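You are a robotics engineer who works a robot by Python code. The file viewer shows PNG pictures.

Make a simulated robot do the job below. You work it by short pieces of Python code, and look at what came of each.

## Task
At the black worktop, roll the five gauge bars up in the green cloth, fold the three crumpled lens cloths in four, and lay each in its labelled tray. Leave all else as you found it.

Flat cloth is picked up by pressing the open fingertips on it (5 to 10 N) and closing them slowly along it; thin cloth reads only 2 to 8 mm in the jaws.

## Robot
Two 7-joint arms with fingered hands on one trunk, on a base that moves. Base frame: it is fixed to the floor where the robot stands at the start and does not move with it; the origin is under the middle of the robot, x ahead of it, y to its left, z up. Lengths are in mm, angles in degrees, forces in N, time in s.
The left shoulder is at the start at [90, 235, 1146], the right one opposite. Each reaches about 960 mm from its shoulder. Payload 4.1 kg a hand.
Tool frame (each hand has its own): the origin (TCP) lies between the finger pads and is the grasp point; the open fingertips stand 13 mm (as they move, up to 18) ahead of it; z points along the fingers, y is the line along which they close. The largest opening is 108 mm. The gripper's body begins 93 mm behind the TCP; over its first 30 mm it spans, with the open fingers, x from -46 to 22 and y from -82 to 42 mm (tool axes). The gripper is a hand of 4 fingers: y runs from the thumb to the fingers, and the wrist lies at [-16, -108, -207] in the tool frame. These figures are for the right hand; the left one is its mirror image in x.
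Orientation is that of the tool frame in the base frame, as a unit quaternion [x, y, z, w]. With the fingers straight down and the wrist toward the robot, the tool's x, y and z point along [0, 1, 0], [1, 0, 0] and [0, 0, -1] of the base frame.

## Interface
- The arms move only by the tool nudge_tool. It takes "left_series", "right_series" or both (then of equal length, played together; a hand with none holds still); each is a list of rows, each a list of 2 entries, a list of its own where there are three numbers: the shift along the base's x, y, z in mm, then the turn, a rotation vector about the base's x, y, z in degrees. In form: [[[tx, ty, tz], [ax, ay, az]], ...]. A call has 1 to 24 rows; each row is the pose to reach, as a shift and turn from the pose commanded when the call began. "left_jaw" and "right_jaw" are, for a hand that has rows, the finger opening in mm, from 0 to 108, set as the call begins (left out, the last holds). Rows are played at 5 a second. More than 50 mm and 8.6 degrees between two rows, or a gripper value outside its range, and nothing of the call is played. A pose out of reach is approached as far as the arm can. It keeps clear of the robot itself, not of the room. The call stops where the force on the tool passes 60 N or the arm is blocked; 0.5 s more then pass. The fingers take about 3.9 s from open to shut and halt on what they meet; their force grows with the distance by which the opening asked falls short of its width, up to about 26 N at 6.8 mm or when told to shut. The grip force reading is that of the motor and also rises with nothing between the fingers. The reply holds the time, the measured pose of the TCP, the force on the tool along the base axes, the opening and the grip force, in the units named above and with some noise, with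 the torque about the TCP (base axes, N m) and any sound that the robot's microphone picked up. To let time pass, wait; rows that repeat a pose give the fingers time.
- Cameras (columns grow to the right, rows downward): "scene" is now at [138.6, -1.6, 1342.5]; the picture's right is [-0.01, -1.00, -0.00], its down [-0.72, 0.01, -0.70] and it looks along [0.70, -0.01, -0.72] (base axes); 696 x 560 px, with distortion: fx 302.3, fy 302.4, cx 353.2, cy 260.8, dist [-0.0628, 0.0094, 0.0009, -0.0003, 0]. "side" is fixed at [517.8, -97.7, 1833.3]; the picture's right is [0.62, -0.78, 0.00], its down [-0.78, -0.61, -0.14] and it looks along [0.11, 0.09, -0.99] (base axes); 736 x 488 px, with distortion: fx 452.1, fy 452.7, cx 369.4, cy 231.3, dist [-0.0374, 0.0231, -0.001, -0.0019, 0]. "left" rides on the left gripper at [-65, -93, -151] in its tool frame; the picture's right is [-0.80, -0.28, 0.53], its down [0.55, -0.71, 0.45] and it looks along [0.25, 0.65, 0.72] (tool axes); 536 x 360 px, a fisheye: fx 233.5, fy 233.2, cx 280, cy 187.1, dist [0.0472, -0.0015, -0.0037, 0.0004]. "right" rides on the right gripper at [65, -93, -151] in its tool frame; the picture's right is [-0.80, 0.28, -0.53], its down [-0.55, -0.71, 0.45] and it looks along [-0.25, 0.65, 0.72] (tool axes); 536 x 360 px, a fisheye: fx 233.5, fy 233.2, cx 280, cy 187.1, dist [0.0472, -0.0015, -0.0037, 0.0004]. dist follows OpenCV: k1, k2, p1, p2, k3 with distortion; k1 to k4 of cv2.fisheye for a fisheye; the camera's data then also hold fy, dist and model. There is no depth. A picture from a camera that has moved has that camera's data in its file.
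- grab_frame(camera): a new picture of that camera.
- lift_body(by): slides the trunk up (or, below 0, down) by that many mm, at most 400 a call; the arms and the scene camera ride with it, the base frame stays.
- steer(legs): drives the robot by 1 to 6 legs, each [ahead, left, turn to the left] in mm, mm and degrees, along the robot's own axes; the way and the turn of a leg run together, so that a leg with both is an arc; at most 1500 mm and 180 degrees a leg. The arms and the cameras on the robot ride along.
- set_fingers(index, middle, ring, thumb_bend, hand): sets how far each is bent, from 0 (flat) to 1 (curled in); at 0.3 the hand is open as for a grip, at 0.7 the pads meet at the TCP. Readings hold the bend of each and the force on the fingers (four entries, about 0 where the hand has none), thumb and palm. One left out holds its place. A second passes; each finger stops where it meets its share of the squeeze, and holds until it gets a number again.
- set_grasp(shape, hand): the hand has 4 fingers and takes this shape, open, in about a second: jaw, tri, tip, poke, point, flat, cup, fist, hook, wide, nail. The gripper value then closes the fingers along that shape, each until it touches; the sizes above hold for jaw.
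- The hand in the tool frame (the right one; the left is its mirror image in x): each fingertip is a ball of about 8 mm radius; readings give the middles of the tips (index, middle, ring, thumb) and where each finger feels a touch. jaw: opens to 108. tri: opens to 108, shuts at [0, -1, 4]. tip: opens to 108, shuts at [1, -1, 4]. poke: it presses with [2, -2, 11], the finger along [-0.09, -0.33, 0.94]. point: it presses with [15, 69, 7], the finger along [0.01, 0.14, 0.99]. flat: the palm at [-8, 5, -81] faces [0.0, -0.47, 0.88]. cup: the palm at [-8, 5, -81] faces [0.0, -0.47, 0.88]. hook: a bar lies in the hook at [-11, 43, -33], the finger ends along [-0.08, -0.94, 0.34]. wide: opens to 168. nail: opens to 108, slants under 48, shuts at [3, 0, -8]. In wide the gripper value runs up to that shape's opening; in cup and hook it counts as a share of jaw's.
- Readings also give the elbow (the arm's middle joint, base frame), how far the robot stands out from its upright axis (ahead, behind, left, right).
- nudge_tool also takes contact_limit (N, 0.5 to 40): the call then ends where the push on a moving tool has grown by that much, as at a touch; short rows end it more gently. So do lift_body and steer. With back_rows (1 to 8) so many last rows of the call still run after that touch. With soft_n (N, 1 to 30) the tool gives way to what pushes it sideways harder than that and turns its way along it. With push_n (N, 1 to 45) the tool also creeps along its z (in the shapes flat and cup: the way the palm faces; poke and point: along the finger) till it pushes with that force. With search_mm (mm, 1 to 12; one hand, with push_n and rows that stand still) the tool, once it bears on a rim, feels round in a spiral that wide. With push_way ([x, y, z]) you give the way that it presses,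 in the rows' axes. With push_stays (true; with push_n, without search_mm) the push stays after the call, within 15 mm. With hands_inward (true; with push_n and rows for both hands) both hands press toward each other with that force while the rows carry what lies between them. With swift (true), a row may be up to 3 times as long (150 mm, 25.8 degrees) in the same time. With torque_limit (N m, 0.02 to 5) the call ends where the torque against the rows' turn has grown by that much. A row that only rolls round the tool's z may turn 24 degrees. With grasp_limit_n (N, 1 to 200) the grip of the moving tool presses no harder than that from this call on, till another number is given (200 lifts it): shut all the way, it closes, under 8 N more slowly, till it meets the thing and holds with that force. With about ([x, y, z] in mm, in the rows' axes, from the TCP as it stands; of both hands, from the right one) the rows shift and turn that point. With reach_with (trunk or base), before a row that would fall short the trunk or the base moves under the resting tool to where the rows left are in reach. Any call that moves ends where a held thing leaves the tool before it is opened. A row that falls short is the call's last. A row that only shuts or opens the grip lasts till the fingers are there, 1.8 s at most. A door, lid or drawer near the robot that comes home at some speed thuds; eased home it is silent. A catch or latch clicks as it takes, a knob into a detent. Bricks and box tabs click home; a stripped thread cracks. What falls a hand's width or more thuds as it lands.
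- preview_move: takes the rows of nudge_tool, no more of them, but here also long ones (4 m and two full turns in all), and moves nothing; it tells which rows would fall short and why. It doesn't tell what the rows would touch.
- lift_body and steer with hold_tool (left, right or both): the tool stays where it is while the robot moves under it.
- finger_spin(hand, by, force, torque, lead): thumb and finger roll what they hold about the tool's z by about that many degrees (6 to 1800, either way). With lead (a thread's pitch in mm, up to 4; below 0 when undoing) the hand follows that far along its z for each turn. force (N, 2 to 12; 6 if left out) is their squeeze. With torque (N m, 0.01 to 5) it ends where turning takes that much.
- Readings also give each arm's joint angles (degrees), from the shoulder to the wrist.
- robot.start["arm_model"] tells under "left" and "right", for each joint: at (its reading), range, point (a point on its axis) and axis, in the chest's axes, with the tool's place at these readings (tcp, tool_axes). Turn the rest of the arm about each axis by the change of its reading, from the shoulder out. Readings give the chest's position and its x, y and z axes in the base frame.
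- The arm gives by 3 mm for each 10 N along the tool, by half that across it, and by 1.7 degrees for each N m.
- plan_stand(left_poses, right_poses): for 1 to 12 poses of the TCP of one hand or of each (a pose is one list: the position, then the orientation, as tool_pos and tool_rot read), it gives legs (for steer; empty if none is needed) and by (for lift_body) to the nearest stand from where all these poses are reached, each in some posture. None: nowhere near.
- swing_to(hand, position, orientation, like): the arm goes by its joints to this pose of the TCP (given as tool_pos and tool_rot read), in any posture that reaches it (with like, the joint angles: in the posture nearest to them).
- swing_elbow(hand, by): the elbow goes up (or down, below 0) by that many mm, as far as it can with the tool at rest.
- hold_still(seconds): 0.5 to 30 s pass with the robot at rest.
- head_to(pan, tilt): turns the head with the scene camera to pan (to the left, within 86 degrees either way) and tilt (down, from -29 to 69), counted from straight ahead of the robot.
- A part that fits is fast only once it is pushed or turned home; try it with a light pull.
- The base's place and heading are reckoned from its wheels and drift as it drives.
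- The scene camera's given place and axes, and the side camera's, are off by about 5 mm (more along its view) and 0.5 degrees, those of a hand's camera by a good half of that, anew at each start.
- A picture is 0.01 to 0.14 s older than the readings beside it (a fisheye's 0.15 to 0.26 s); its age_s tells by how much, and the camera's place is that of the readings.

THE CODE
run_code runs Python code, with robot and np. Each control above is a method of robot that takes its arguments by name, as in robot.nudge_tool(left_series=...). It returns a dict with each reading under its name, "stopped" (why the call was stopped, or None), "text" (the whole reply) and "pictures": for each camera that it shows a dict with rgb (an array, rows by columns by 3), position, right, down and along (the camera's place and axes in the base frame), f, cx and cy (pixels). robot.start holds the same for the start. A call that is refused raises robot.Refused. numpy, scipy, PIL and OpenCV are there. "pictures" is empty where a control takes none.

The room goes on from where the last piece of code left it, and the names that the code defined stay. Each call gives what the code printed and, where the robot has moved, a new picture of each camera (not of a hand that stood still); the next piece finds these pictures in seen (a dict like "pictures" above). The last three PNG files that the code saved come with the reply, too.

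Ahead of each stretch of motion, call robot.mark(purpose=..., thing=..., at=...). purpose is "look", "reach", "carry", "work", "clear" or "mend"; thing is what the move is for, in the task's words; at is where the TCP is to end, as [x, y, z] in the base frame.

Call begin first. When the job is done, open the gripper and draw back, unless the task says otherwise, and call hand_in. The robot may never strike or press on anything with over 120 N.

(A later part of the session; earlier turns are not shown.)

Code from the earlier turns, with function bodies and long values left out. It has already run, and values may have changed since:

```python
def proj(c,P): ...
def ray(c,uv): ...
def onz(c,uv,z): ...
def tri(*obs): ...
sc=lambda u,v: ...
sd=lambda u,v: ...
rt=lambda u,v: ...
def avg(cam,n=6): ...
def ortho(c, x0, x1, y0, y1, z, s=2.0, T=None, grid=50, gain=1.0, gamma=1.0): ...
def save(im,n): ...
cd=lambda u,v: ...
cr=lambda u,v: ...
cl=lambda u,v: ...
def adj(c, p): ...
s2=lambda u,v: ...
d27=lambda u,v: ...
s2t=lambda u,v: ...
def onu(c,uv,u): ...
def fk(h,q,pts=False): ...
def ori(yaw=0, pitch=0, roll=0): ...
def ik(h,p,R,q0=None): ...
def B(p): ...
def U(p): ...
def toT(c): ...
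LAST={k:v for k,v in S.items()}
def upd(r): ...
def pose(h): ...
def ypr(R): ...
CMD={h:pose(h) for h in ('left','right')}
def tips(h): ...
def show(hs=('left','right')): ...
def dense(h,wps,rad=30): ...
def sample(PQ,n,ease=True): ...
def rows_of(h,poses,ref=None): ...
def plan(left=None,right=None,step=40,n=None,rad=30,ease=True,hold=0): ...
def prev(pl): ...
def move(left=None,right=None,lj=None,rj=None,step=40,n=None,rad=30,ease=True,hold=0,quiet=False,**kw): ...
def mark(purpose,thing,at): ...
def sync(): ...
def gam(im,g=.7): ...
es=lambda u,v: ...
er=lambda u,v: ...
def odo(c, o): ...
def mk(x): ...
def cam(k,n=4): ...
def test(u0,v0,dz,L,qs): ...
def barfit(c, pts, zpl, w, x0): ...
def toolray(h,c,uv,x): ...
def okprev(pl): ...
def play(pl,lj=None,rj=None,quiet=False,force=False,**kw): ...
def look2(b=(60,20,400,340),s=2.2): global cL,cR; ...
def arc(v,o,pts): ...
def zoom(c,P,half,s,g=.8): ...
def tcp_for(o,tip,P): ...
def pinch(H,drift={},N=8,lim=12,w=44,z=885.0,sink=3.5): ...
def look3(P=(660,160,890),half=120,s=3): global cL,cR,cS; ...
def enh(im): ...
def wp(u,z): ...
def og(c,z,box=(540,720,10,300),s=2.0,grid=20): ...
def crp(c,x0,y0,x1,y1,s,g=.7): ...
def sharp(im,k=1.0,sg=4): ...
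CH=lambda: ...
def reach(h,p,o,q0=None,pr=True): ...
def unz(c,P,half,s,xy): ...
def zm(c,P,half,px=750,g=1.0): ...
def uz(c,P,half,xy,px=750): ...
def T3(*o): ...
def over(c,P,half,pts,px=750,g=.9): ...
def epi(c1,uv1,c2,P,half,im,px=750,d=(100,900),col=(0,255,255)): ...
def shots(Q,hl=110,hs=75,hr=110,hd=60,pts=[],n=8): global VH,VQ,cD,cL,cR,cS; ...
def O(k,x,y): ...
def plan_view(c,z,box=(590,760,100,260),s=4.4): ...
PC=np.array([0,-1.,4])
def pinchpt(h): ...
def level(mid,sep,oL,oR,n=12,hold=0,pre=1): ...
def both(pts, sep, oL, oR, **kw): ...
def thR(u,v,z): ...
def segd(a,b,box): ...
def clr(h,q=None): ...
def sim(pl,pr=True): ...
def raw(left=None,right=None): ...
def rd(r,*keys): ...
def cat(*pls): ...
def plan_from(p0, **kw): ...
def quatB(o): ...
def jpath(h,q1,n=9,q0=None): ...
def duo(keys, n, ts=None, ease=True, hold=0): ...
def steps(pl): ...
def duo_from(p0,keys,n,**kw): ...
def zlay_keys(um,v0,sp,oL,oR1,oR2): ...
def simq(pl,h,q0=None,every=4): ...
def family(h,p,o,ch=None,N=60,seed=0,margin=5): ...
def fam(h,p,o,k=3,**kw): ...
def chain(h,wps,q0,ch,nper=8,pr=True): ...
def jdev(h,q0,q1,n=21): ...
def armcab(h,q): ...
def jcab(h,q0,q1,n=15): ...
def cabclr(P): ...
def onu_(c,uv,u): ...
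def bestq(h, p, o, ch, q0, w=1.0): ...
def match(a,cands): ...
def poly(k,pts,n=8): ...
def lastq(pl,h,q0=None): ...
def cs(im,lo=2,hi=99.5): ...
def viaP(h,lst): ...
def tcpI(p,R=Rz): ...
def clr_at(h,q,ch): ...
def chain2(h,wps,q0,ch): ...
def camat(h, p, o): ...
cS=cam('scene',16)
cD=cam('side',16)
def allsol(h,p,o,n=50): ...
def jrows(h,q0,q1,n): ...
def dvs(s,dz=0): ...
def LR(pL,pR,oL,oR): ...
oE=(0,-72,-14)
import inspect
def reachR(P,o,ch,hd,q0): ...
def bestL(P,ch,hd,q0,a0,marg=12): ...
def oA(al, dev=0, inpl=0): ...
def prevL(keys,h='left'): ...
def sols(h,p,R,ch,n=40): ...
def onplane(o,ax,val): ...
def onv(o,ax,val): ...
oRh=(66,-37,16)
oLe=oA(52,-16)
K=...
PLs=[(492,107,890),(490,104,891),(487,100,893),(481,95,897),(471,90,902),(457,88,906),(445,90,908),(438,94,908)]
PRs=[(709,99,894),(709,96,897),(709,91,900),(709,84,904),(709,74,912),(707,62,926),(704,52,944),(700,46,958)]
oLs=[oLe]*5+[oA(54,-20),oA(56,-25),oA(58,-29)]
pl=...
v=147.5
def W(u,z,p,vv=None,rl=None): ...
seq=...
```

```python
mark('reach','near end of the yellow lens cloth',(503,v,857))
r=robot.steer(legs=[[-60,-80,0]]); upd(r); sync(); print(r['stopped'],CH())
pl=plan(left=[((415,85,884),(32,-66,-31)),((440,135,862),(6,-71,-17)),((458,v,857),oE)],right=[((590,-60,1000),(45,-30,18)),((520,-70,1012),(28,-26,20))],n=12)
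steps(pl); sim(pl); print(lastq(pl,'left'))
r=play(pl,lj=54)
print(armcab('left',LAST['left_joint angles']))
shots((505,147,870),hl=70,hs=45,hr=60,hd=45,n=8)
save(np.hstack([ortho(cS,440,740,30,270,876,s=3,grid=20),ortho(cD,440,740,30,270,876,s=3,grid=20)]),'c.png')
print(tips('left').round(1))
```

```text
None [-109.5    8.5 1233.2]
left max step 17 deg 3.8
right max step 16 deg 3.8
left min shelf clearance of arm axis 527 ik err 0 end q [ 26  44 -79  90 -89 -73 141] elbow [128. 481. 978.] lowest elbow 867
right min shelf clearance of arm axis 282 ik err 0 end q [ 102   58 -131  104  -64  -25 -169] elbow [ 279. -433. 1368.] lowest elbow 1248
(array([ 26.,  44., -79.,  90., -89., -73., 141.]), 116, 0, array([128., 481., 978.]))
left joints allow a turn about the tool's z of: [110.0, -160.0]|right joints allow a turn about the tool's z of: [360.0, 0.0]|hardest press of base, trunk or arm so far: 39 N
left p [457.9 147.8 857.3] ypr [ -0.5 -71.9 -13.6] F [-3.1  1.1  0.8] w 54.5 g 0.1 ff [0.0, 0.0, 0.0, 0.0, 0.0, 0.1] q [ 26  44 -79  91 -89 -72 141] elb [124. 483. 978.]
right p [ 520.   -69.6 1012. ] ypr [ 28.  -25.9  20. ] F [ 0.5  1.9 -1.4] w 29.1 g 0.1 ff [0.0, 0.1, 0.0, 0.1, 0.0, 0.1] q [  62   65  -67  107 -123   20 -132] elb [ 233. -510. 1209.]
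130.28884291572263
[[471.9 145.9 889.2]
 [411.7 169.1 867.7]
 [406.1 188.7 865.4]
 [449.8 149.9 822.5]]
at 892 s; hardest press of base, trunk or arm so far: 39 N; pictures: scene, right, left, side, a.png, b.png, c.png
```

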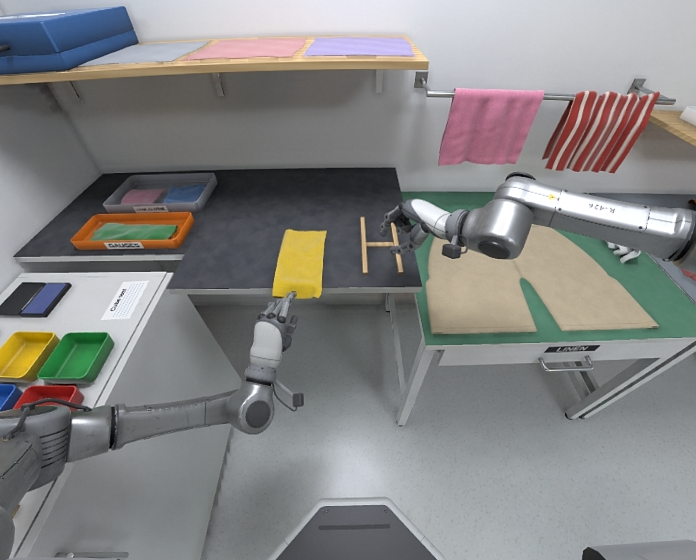

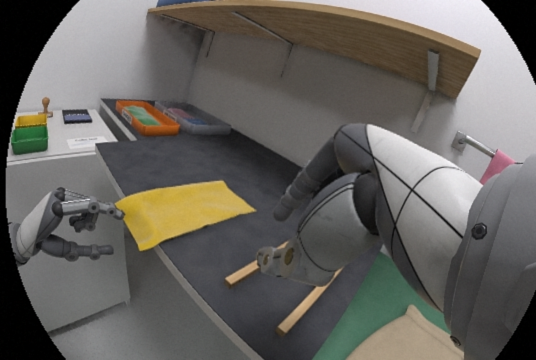

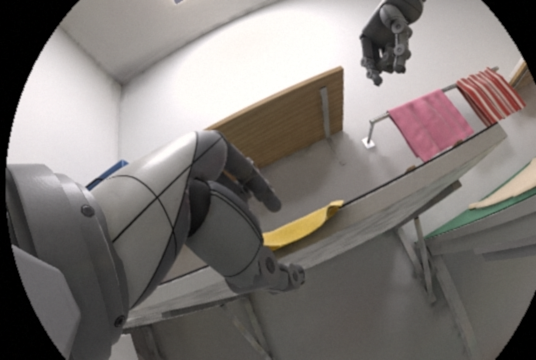

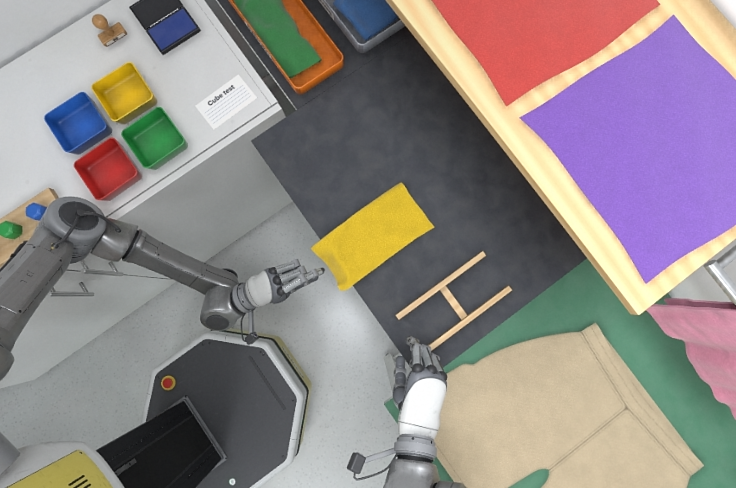

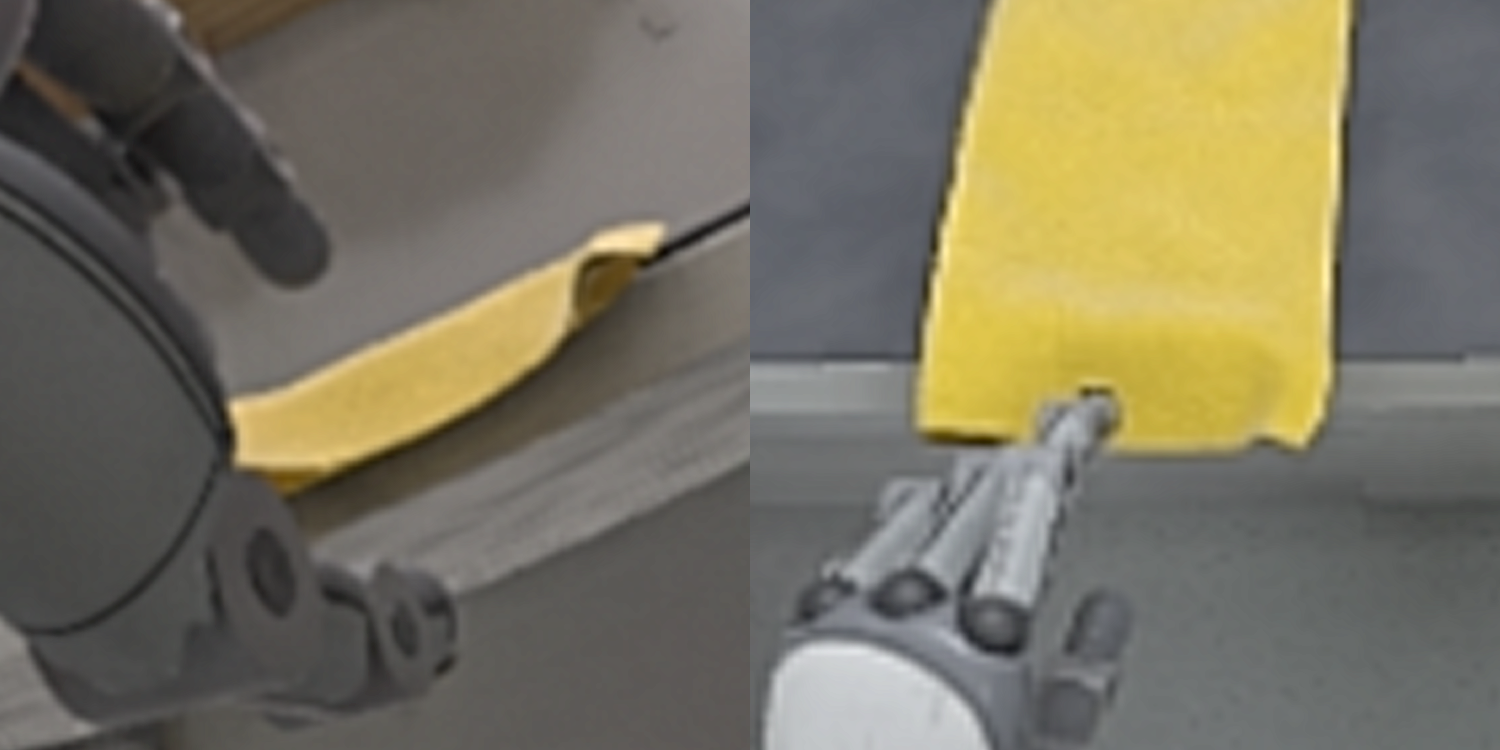

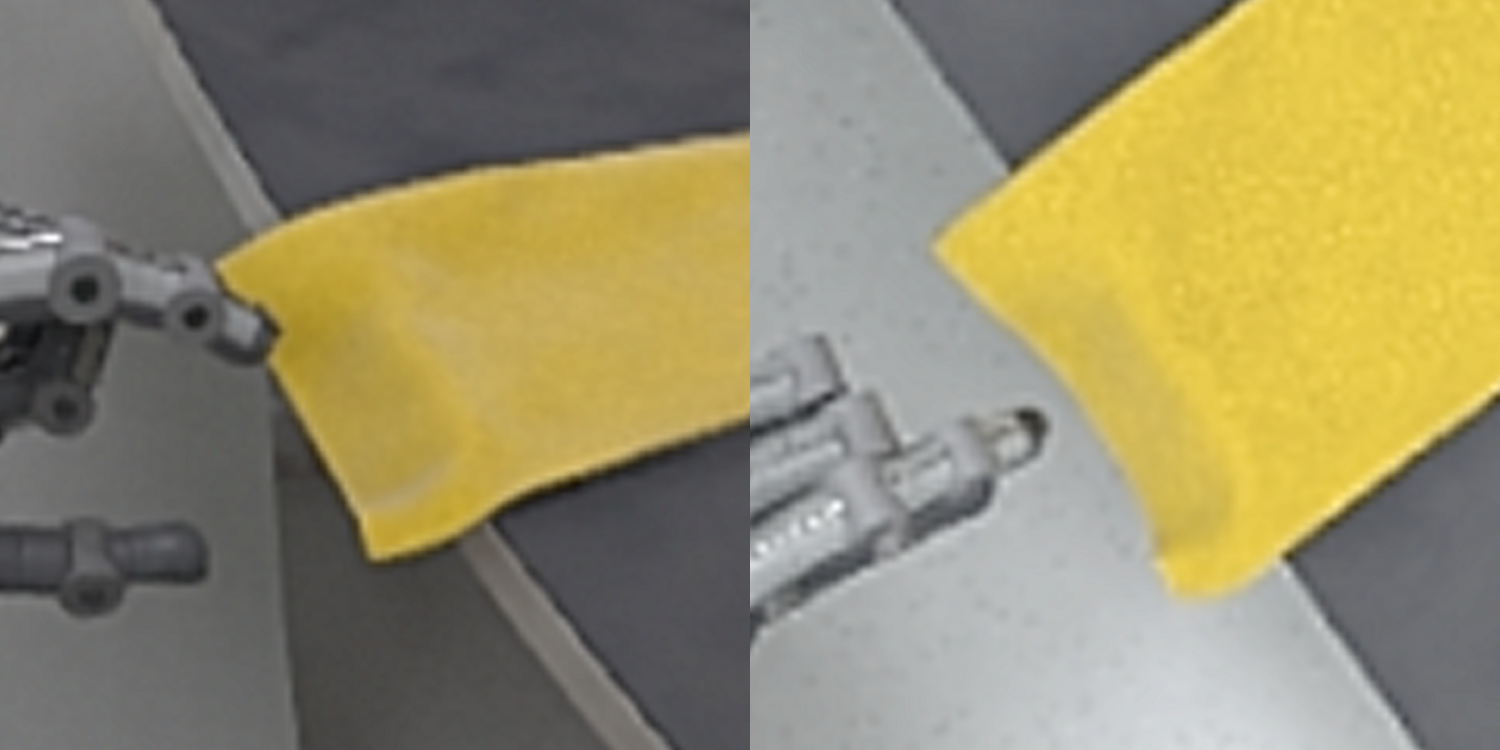

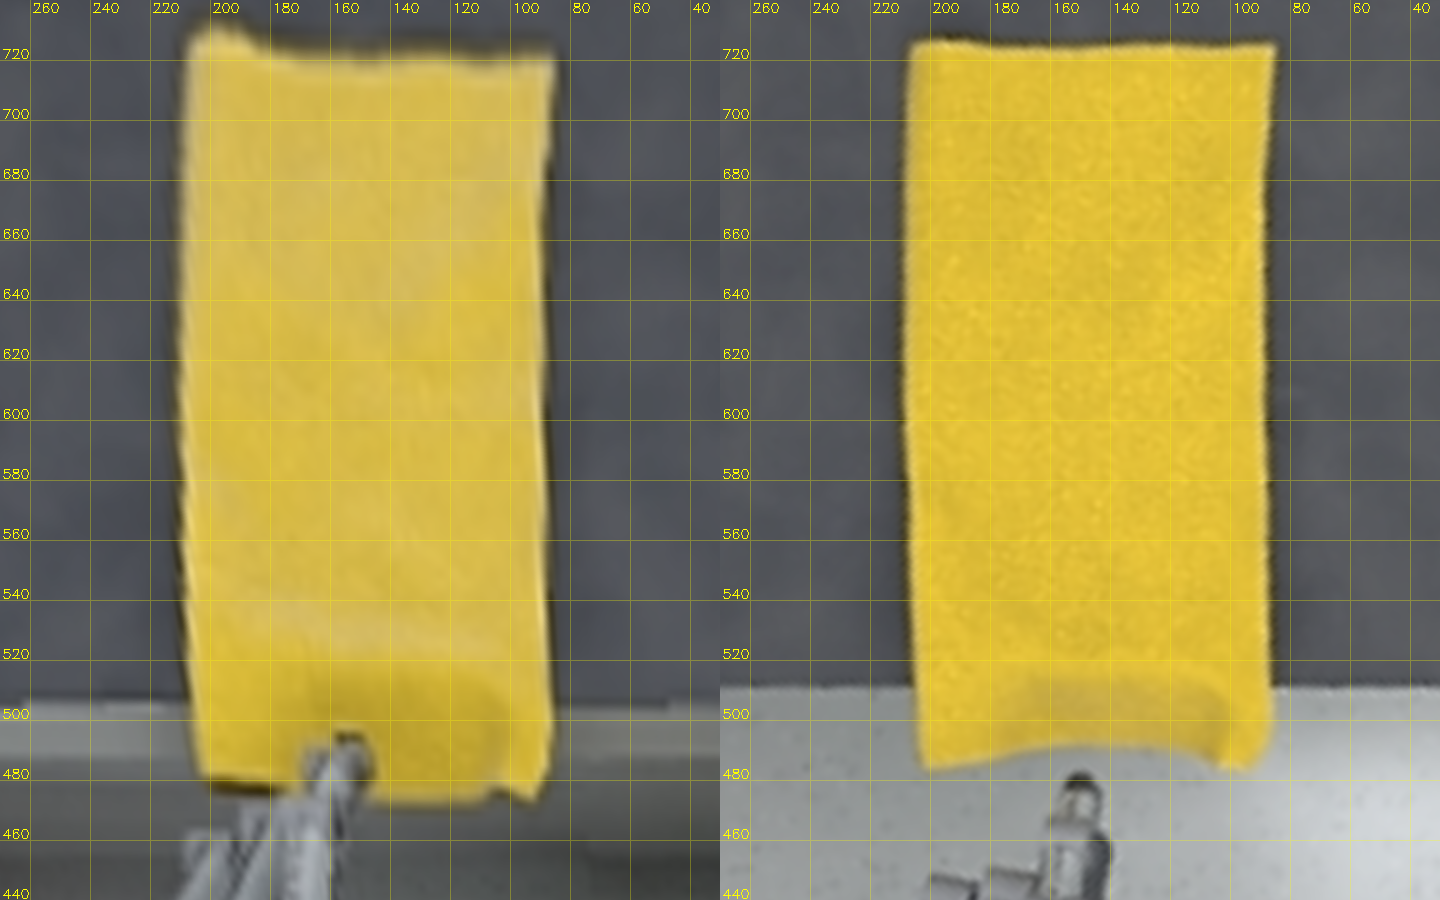

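```python
v=144
mark('reach','near end of the yellow lens cloth',(495,v,879))
pl=plan(left=[((503,v,857),oE)],n=5)
r=play(pl,quiet=True)
RE=ori(*oE)
rows=[(np.array([503+(495-503)*f_,v,857+22*f_]),RE) for f_ in np.linspace(0,1,12)[1:]]
r=play({'left':rows+[rows[-1]]*3},lj=0,grasp_limit_n=12)
shots((505,147,875),hl=70,hs=45,hr=50,hd=45,n=8)
print(tips('left').round(1))
```

```text
left joints allow a turn about the tool's z of: [110.0, -160.0]|hardest press of base, trunk or arm so far: 39 N
left p [494.8 144.6 879. ] ypr [ -0.3 -72.  -13.8] F [-1.6  0.7  1.2] w 0.0 g 11.5 ff [0.0, 0.0, 0.1, 0.0, 0.0, 0.0] q [ 29  44 -77  90 -86 -69 141] elb [142. 479. 986.]
[[499.9 139.9 882.7]
 [444.2 166.6 890.7]
 [440.  186.4 889.3]
 [494.7 142.4 868.2]]
at 896 s; hardest press of base, trunk or arm so far: 39 N; pictures: scene, left, side, a.png, b.png
```

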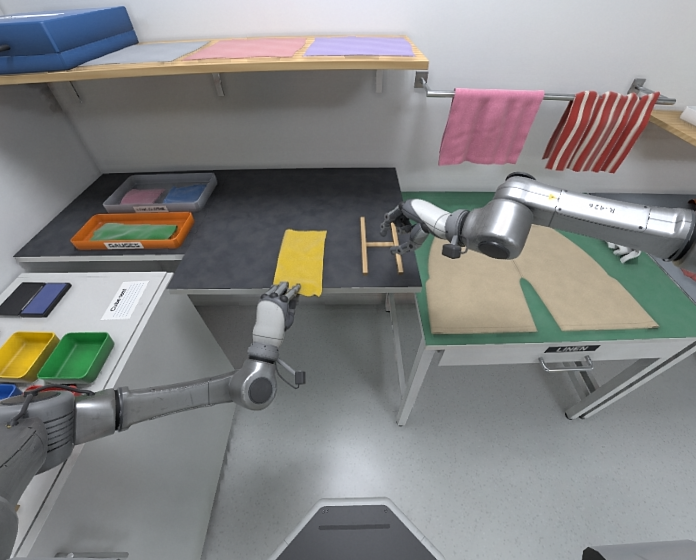

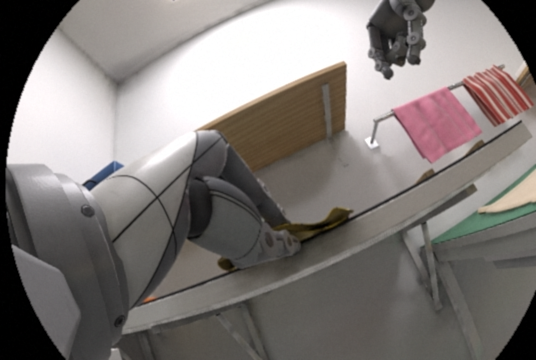

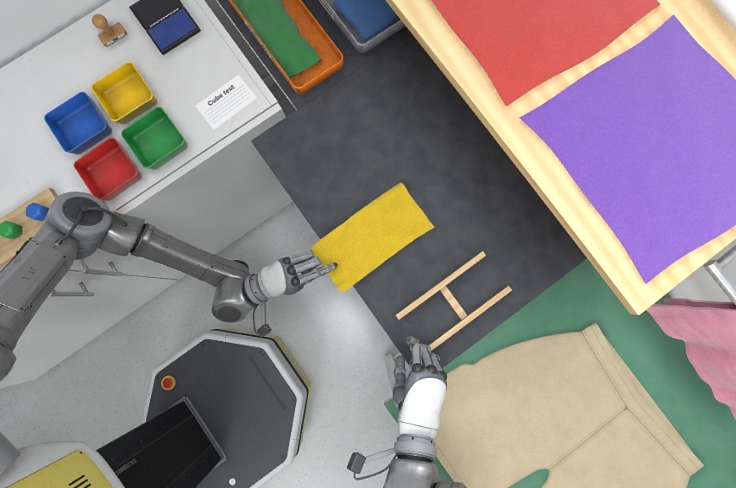

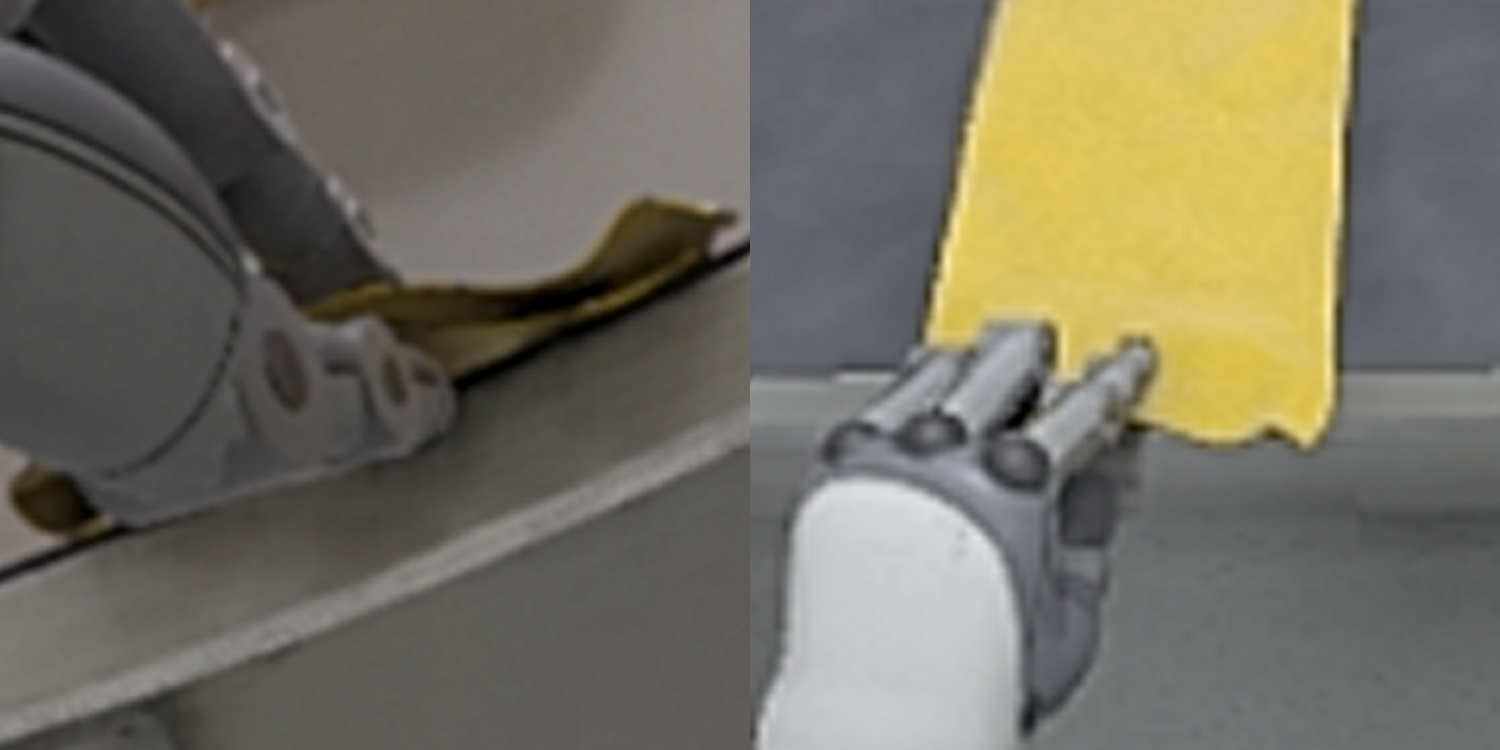

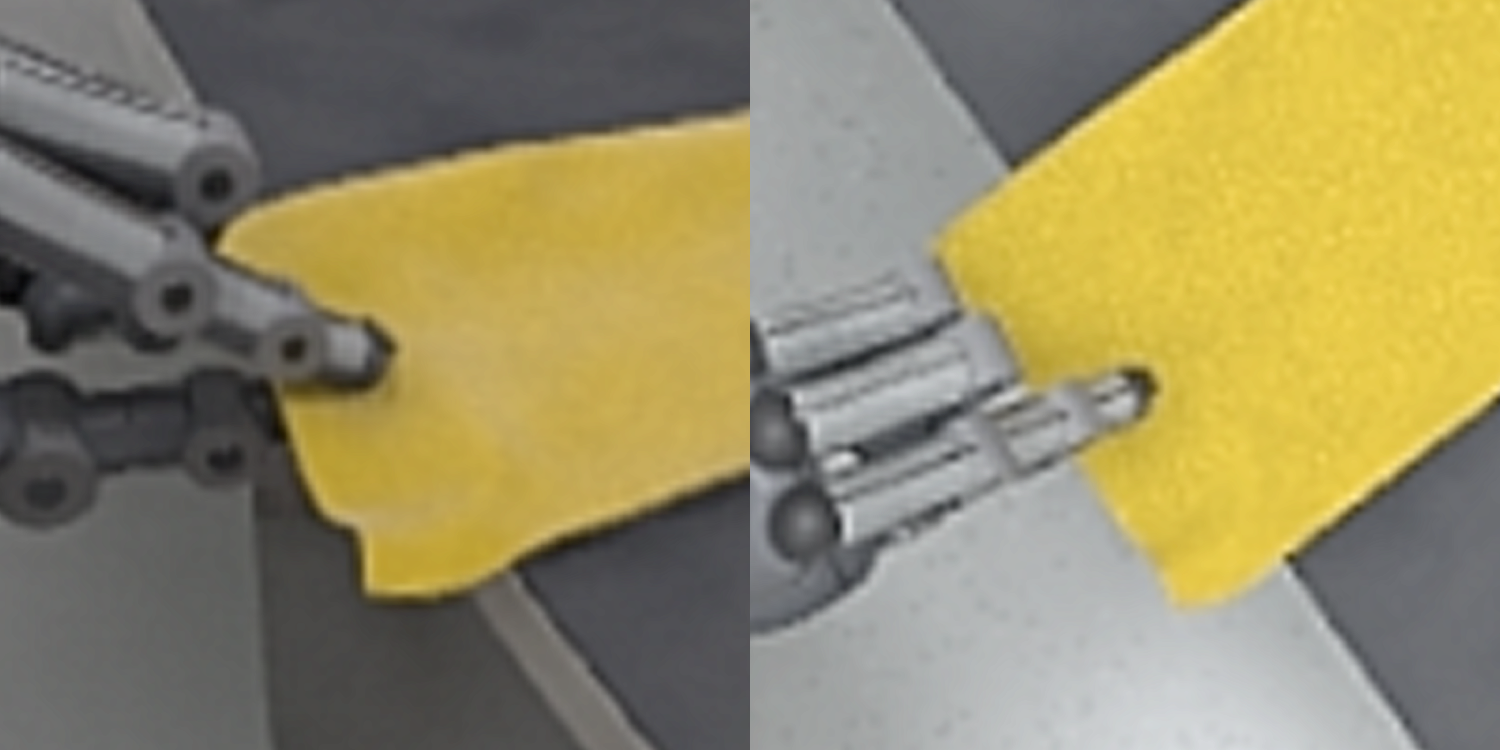

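```python
def W(u,z,p,vv=None): return ((u,v if vv is None else vv,z),(0,p,-14))
pl=plan(left=[W(498,895,-57),W(506,922,-34),W(503,958,-14),W(474,987,-7),W(440,1000,-6)],n=18,rad=15)
steps(pl); print(lastq(pl,'left'))
mark('work','yellow lens cloth',pl['left'][-1][0])
r=play(pl)
shots((520,147,920),hl=130,hs=70,hr=90,hd=70,n=8)
save(np.hstack([ortho(cS,440,740,30,270,876,s=3,grid=20),ortho(cD,440,740,30,270,876,s=3,grid=20)]),'c.png')
```

```text
left max step 25 deg 4.5
(array([ 60.,  65., -76., 139.,  26., -71., 102.]), 139, 0, array([ 219.,  537., 1196.]))
left joints allow a turn about the tool's z of: [60.0, -70.0]|hardest press of base, trunk or arm so far: 39 N
left p [ 439.8  144.9 1000.3] ypr [  0.2  -6.2 -13.8] F [-0.9  3.5 -0.1] w 0.0 g 11.5 ff [0.0, 0.1, 0.0, 0.0, 0.0, 0.0] q [ 59  64 -74 140  26 -73 102] elb [ 216.  538. 1189.]
at 901 s; hardest press of base, trunk or arm so far: 39 N; pictures: scene, left, side, a.png, b.png, c.png
```

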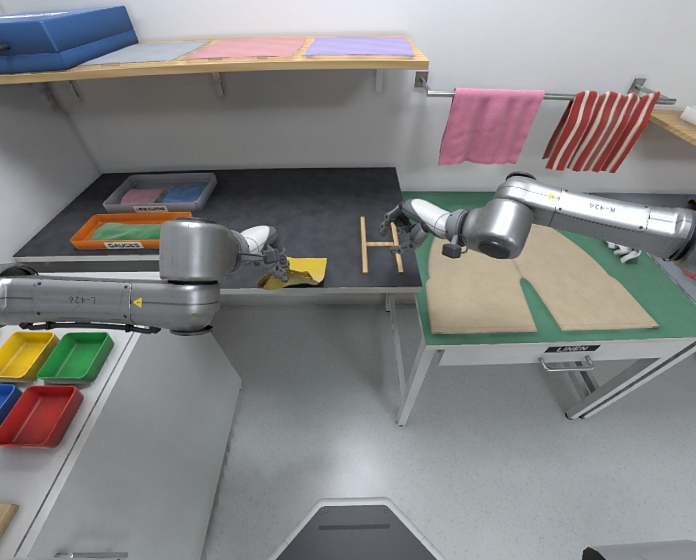

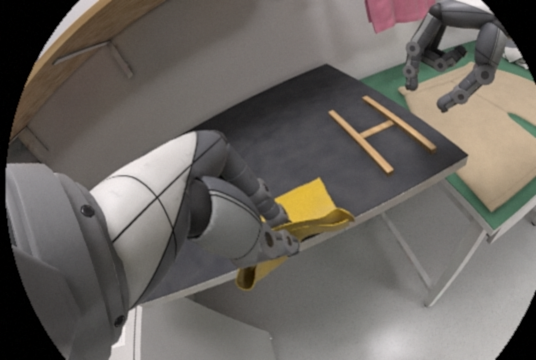

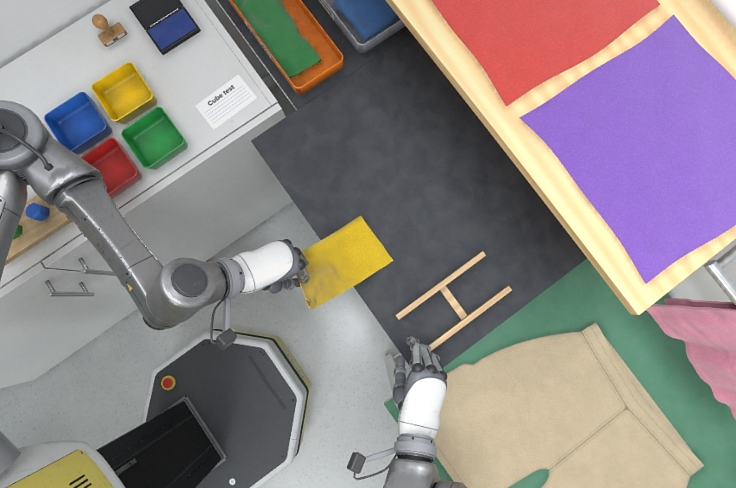

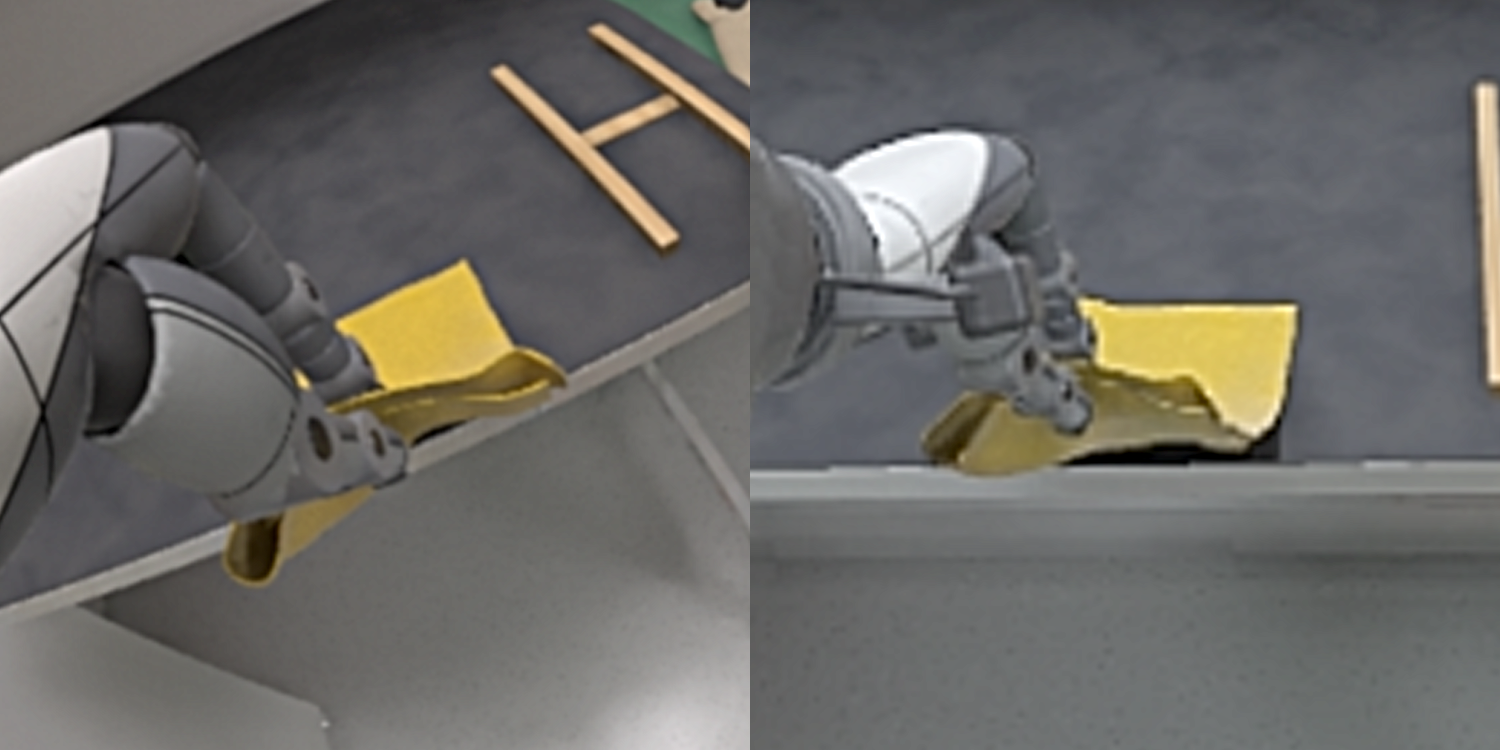

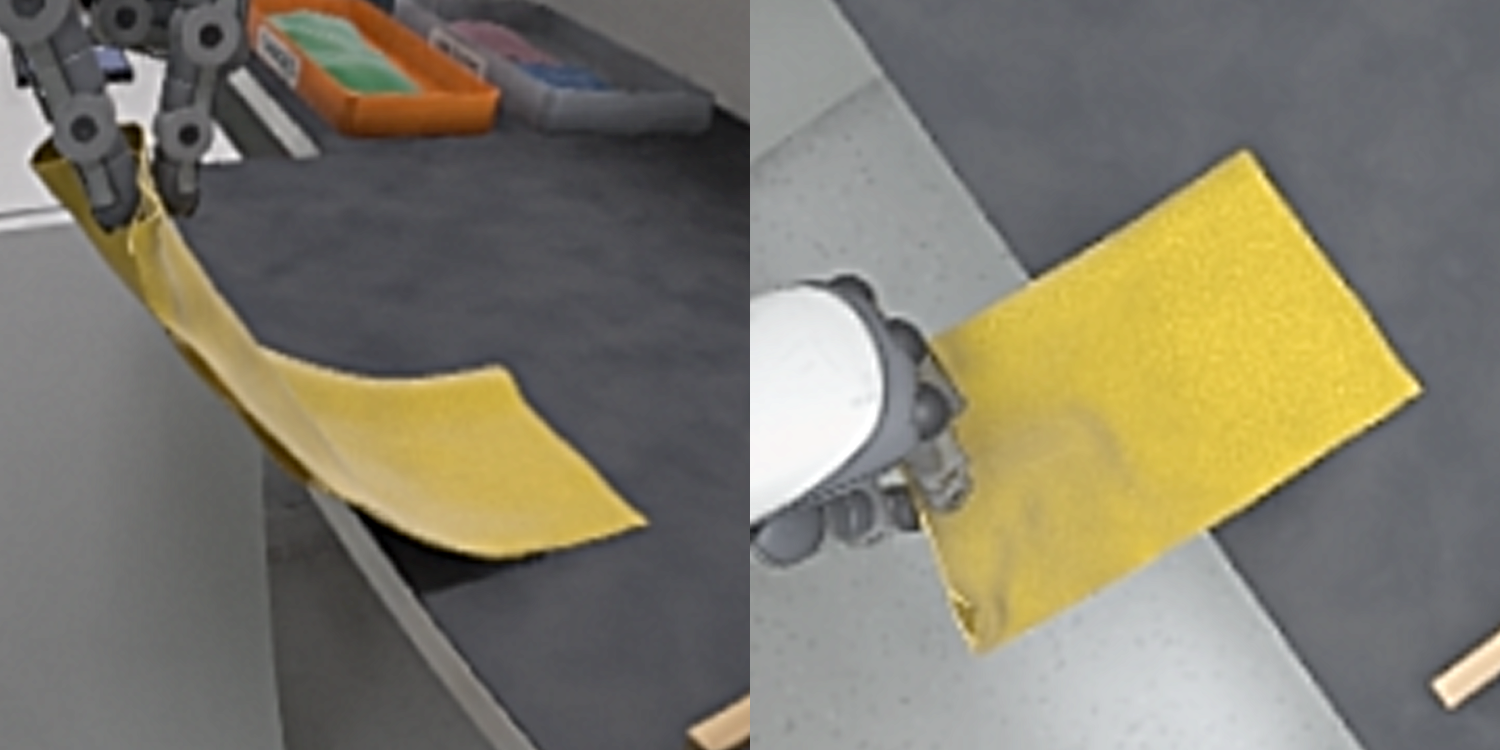

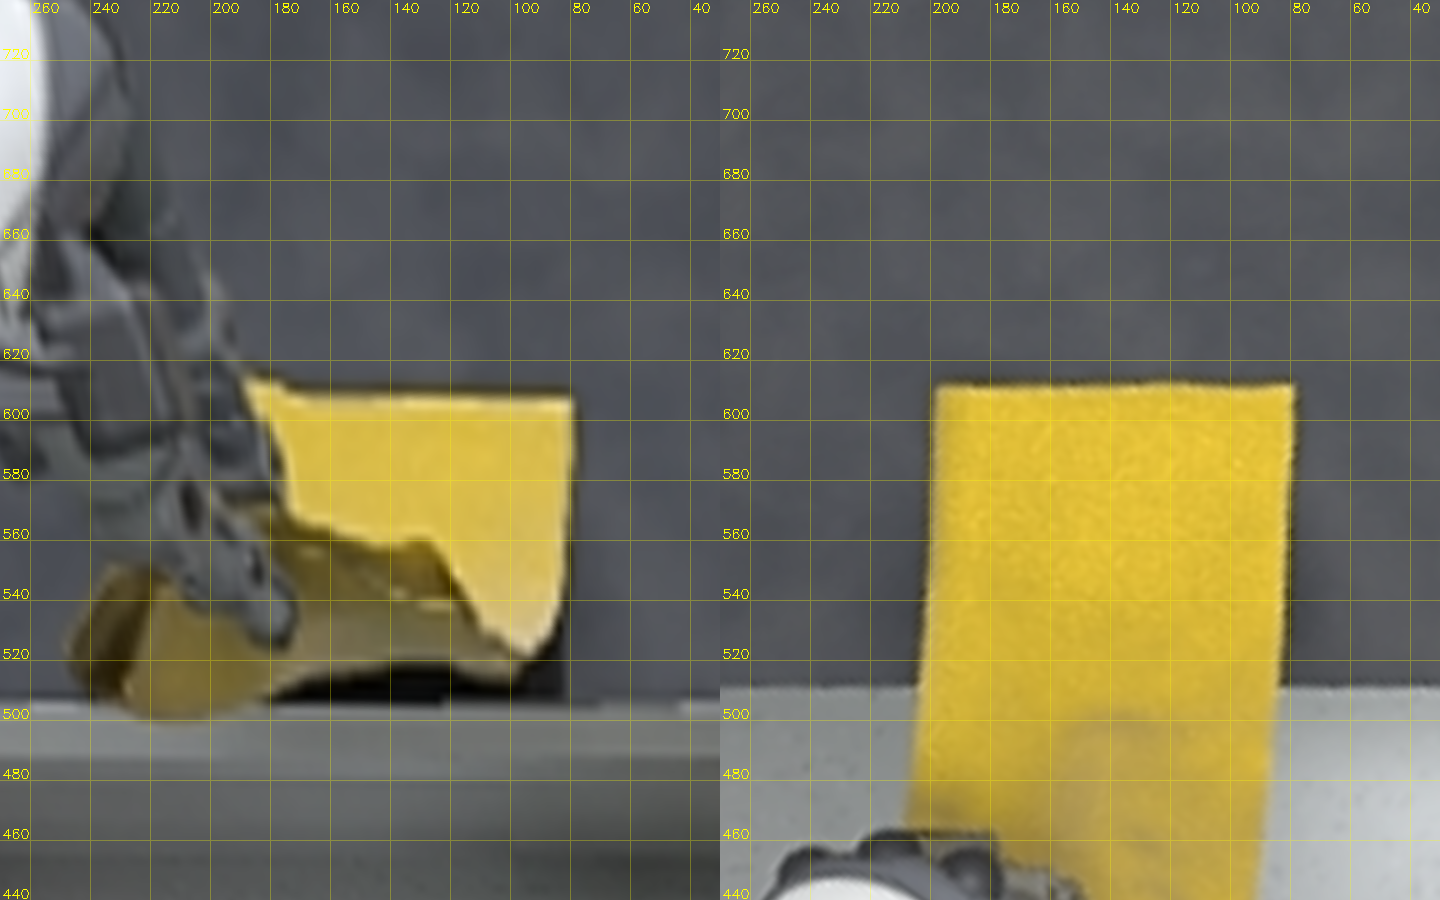

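```python
a=plan(left=[W(435,1011,-6,143)],n=3,ease=True)
wp_=[W(480,993,-2,141),W(510,977,3,140),W(532,961,8,139),W(552,945,13,138.5),W(567,924,17,138),W(577,905,19,138),W(577,893,20,138)]
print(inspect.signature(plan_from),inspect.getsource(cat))
save_cmd=dict(CMD); CMD['left']=a['left'][-1]
b=plan(left=wp_,n=18,rad=10); CMD.update(save_cmd)
pl={'left':a['left']+b['left']}
steps(pl); print(lastq(pl,'left'))
mark('work','yellow lens cloth',pl['left'][-1][0])
r=play(pl)
shots((550,140,885),hl=130,hs=50,hr=70,hd=55,n=8)
save(np.hstack([ortho(cS,440,640,40,240,878,s=3.7,grid=20),ortho(cD,440,640,40,240,878,s=3.7,grid=20)]),'c.png')
```

```text
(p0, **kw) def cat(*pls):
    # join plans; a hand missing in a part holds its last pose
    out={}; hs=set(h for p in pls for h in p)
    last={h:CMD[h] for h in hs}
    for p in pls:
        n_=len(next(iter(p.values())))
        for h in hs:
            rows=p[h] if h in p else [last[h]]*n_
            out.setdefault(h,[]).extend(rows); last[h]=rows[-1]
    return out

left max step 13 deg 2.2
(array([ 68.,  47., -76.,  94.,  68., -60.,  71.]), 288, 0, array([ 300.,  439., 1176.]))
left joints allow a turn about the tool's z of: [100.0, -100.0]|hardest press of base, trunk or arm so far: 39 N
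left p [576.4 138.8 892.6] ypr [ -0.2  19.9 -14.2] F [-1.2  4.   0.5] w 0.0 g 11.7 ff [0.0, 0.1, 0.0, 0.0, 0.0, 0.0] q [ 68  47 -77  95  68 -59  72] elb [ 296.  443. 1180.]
at 905 s; hardest press of base, trunk or arm so far: 39 N; pictures: scene, left, side, a.png, b.png, c.png
```

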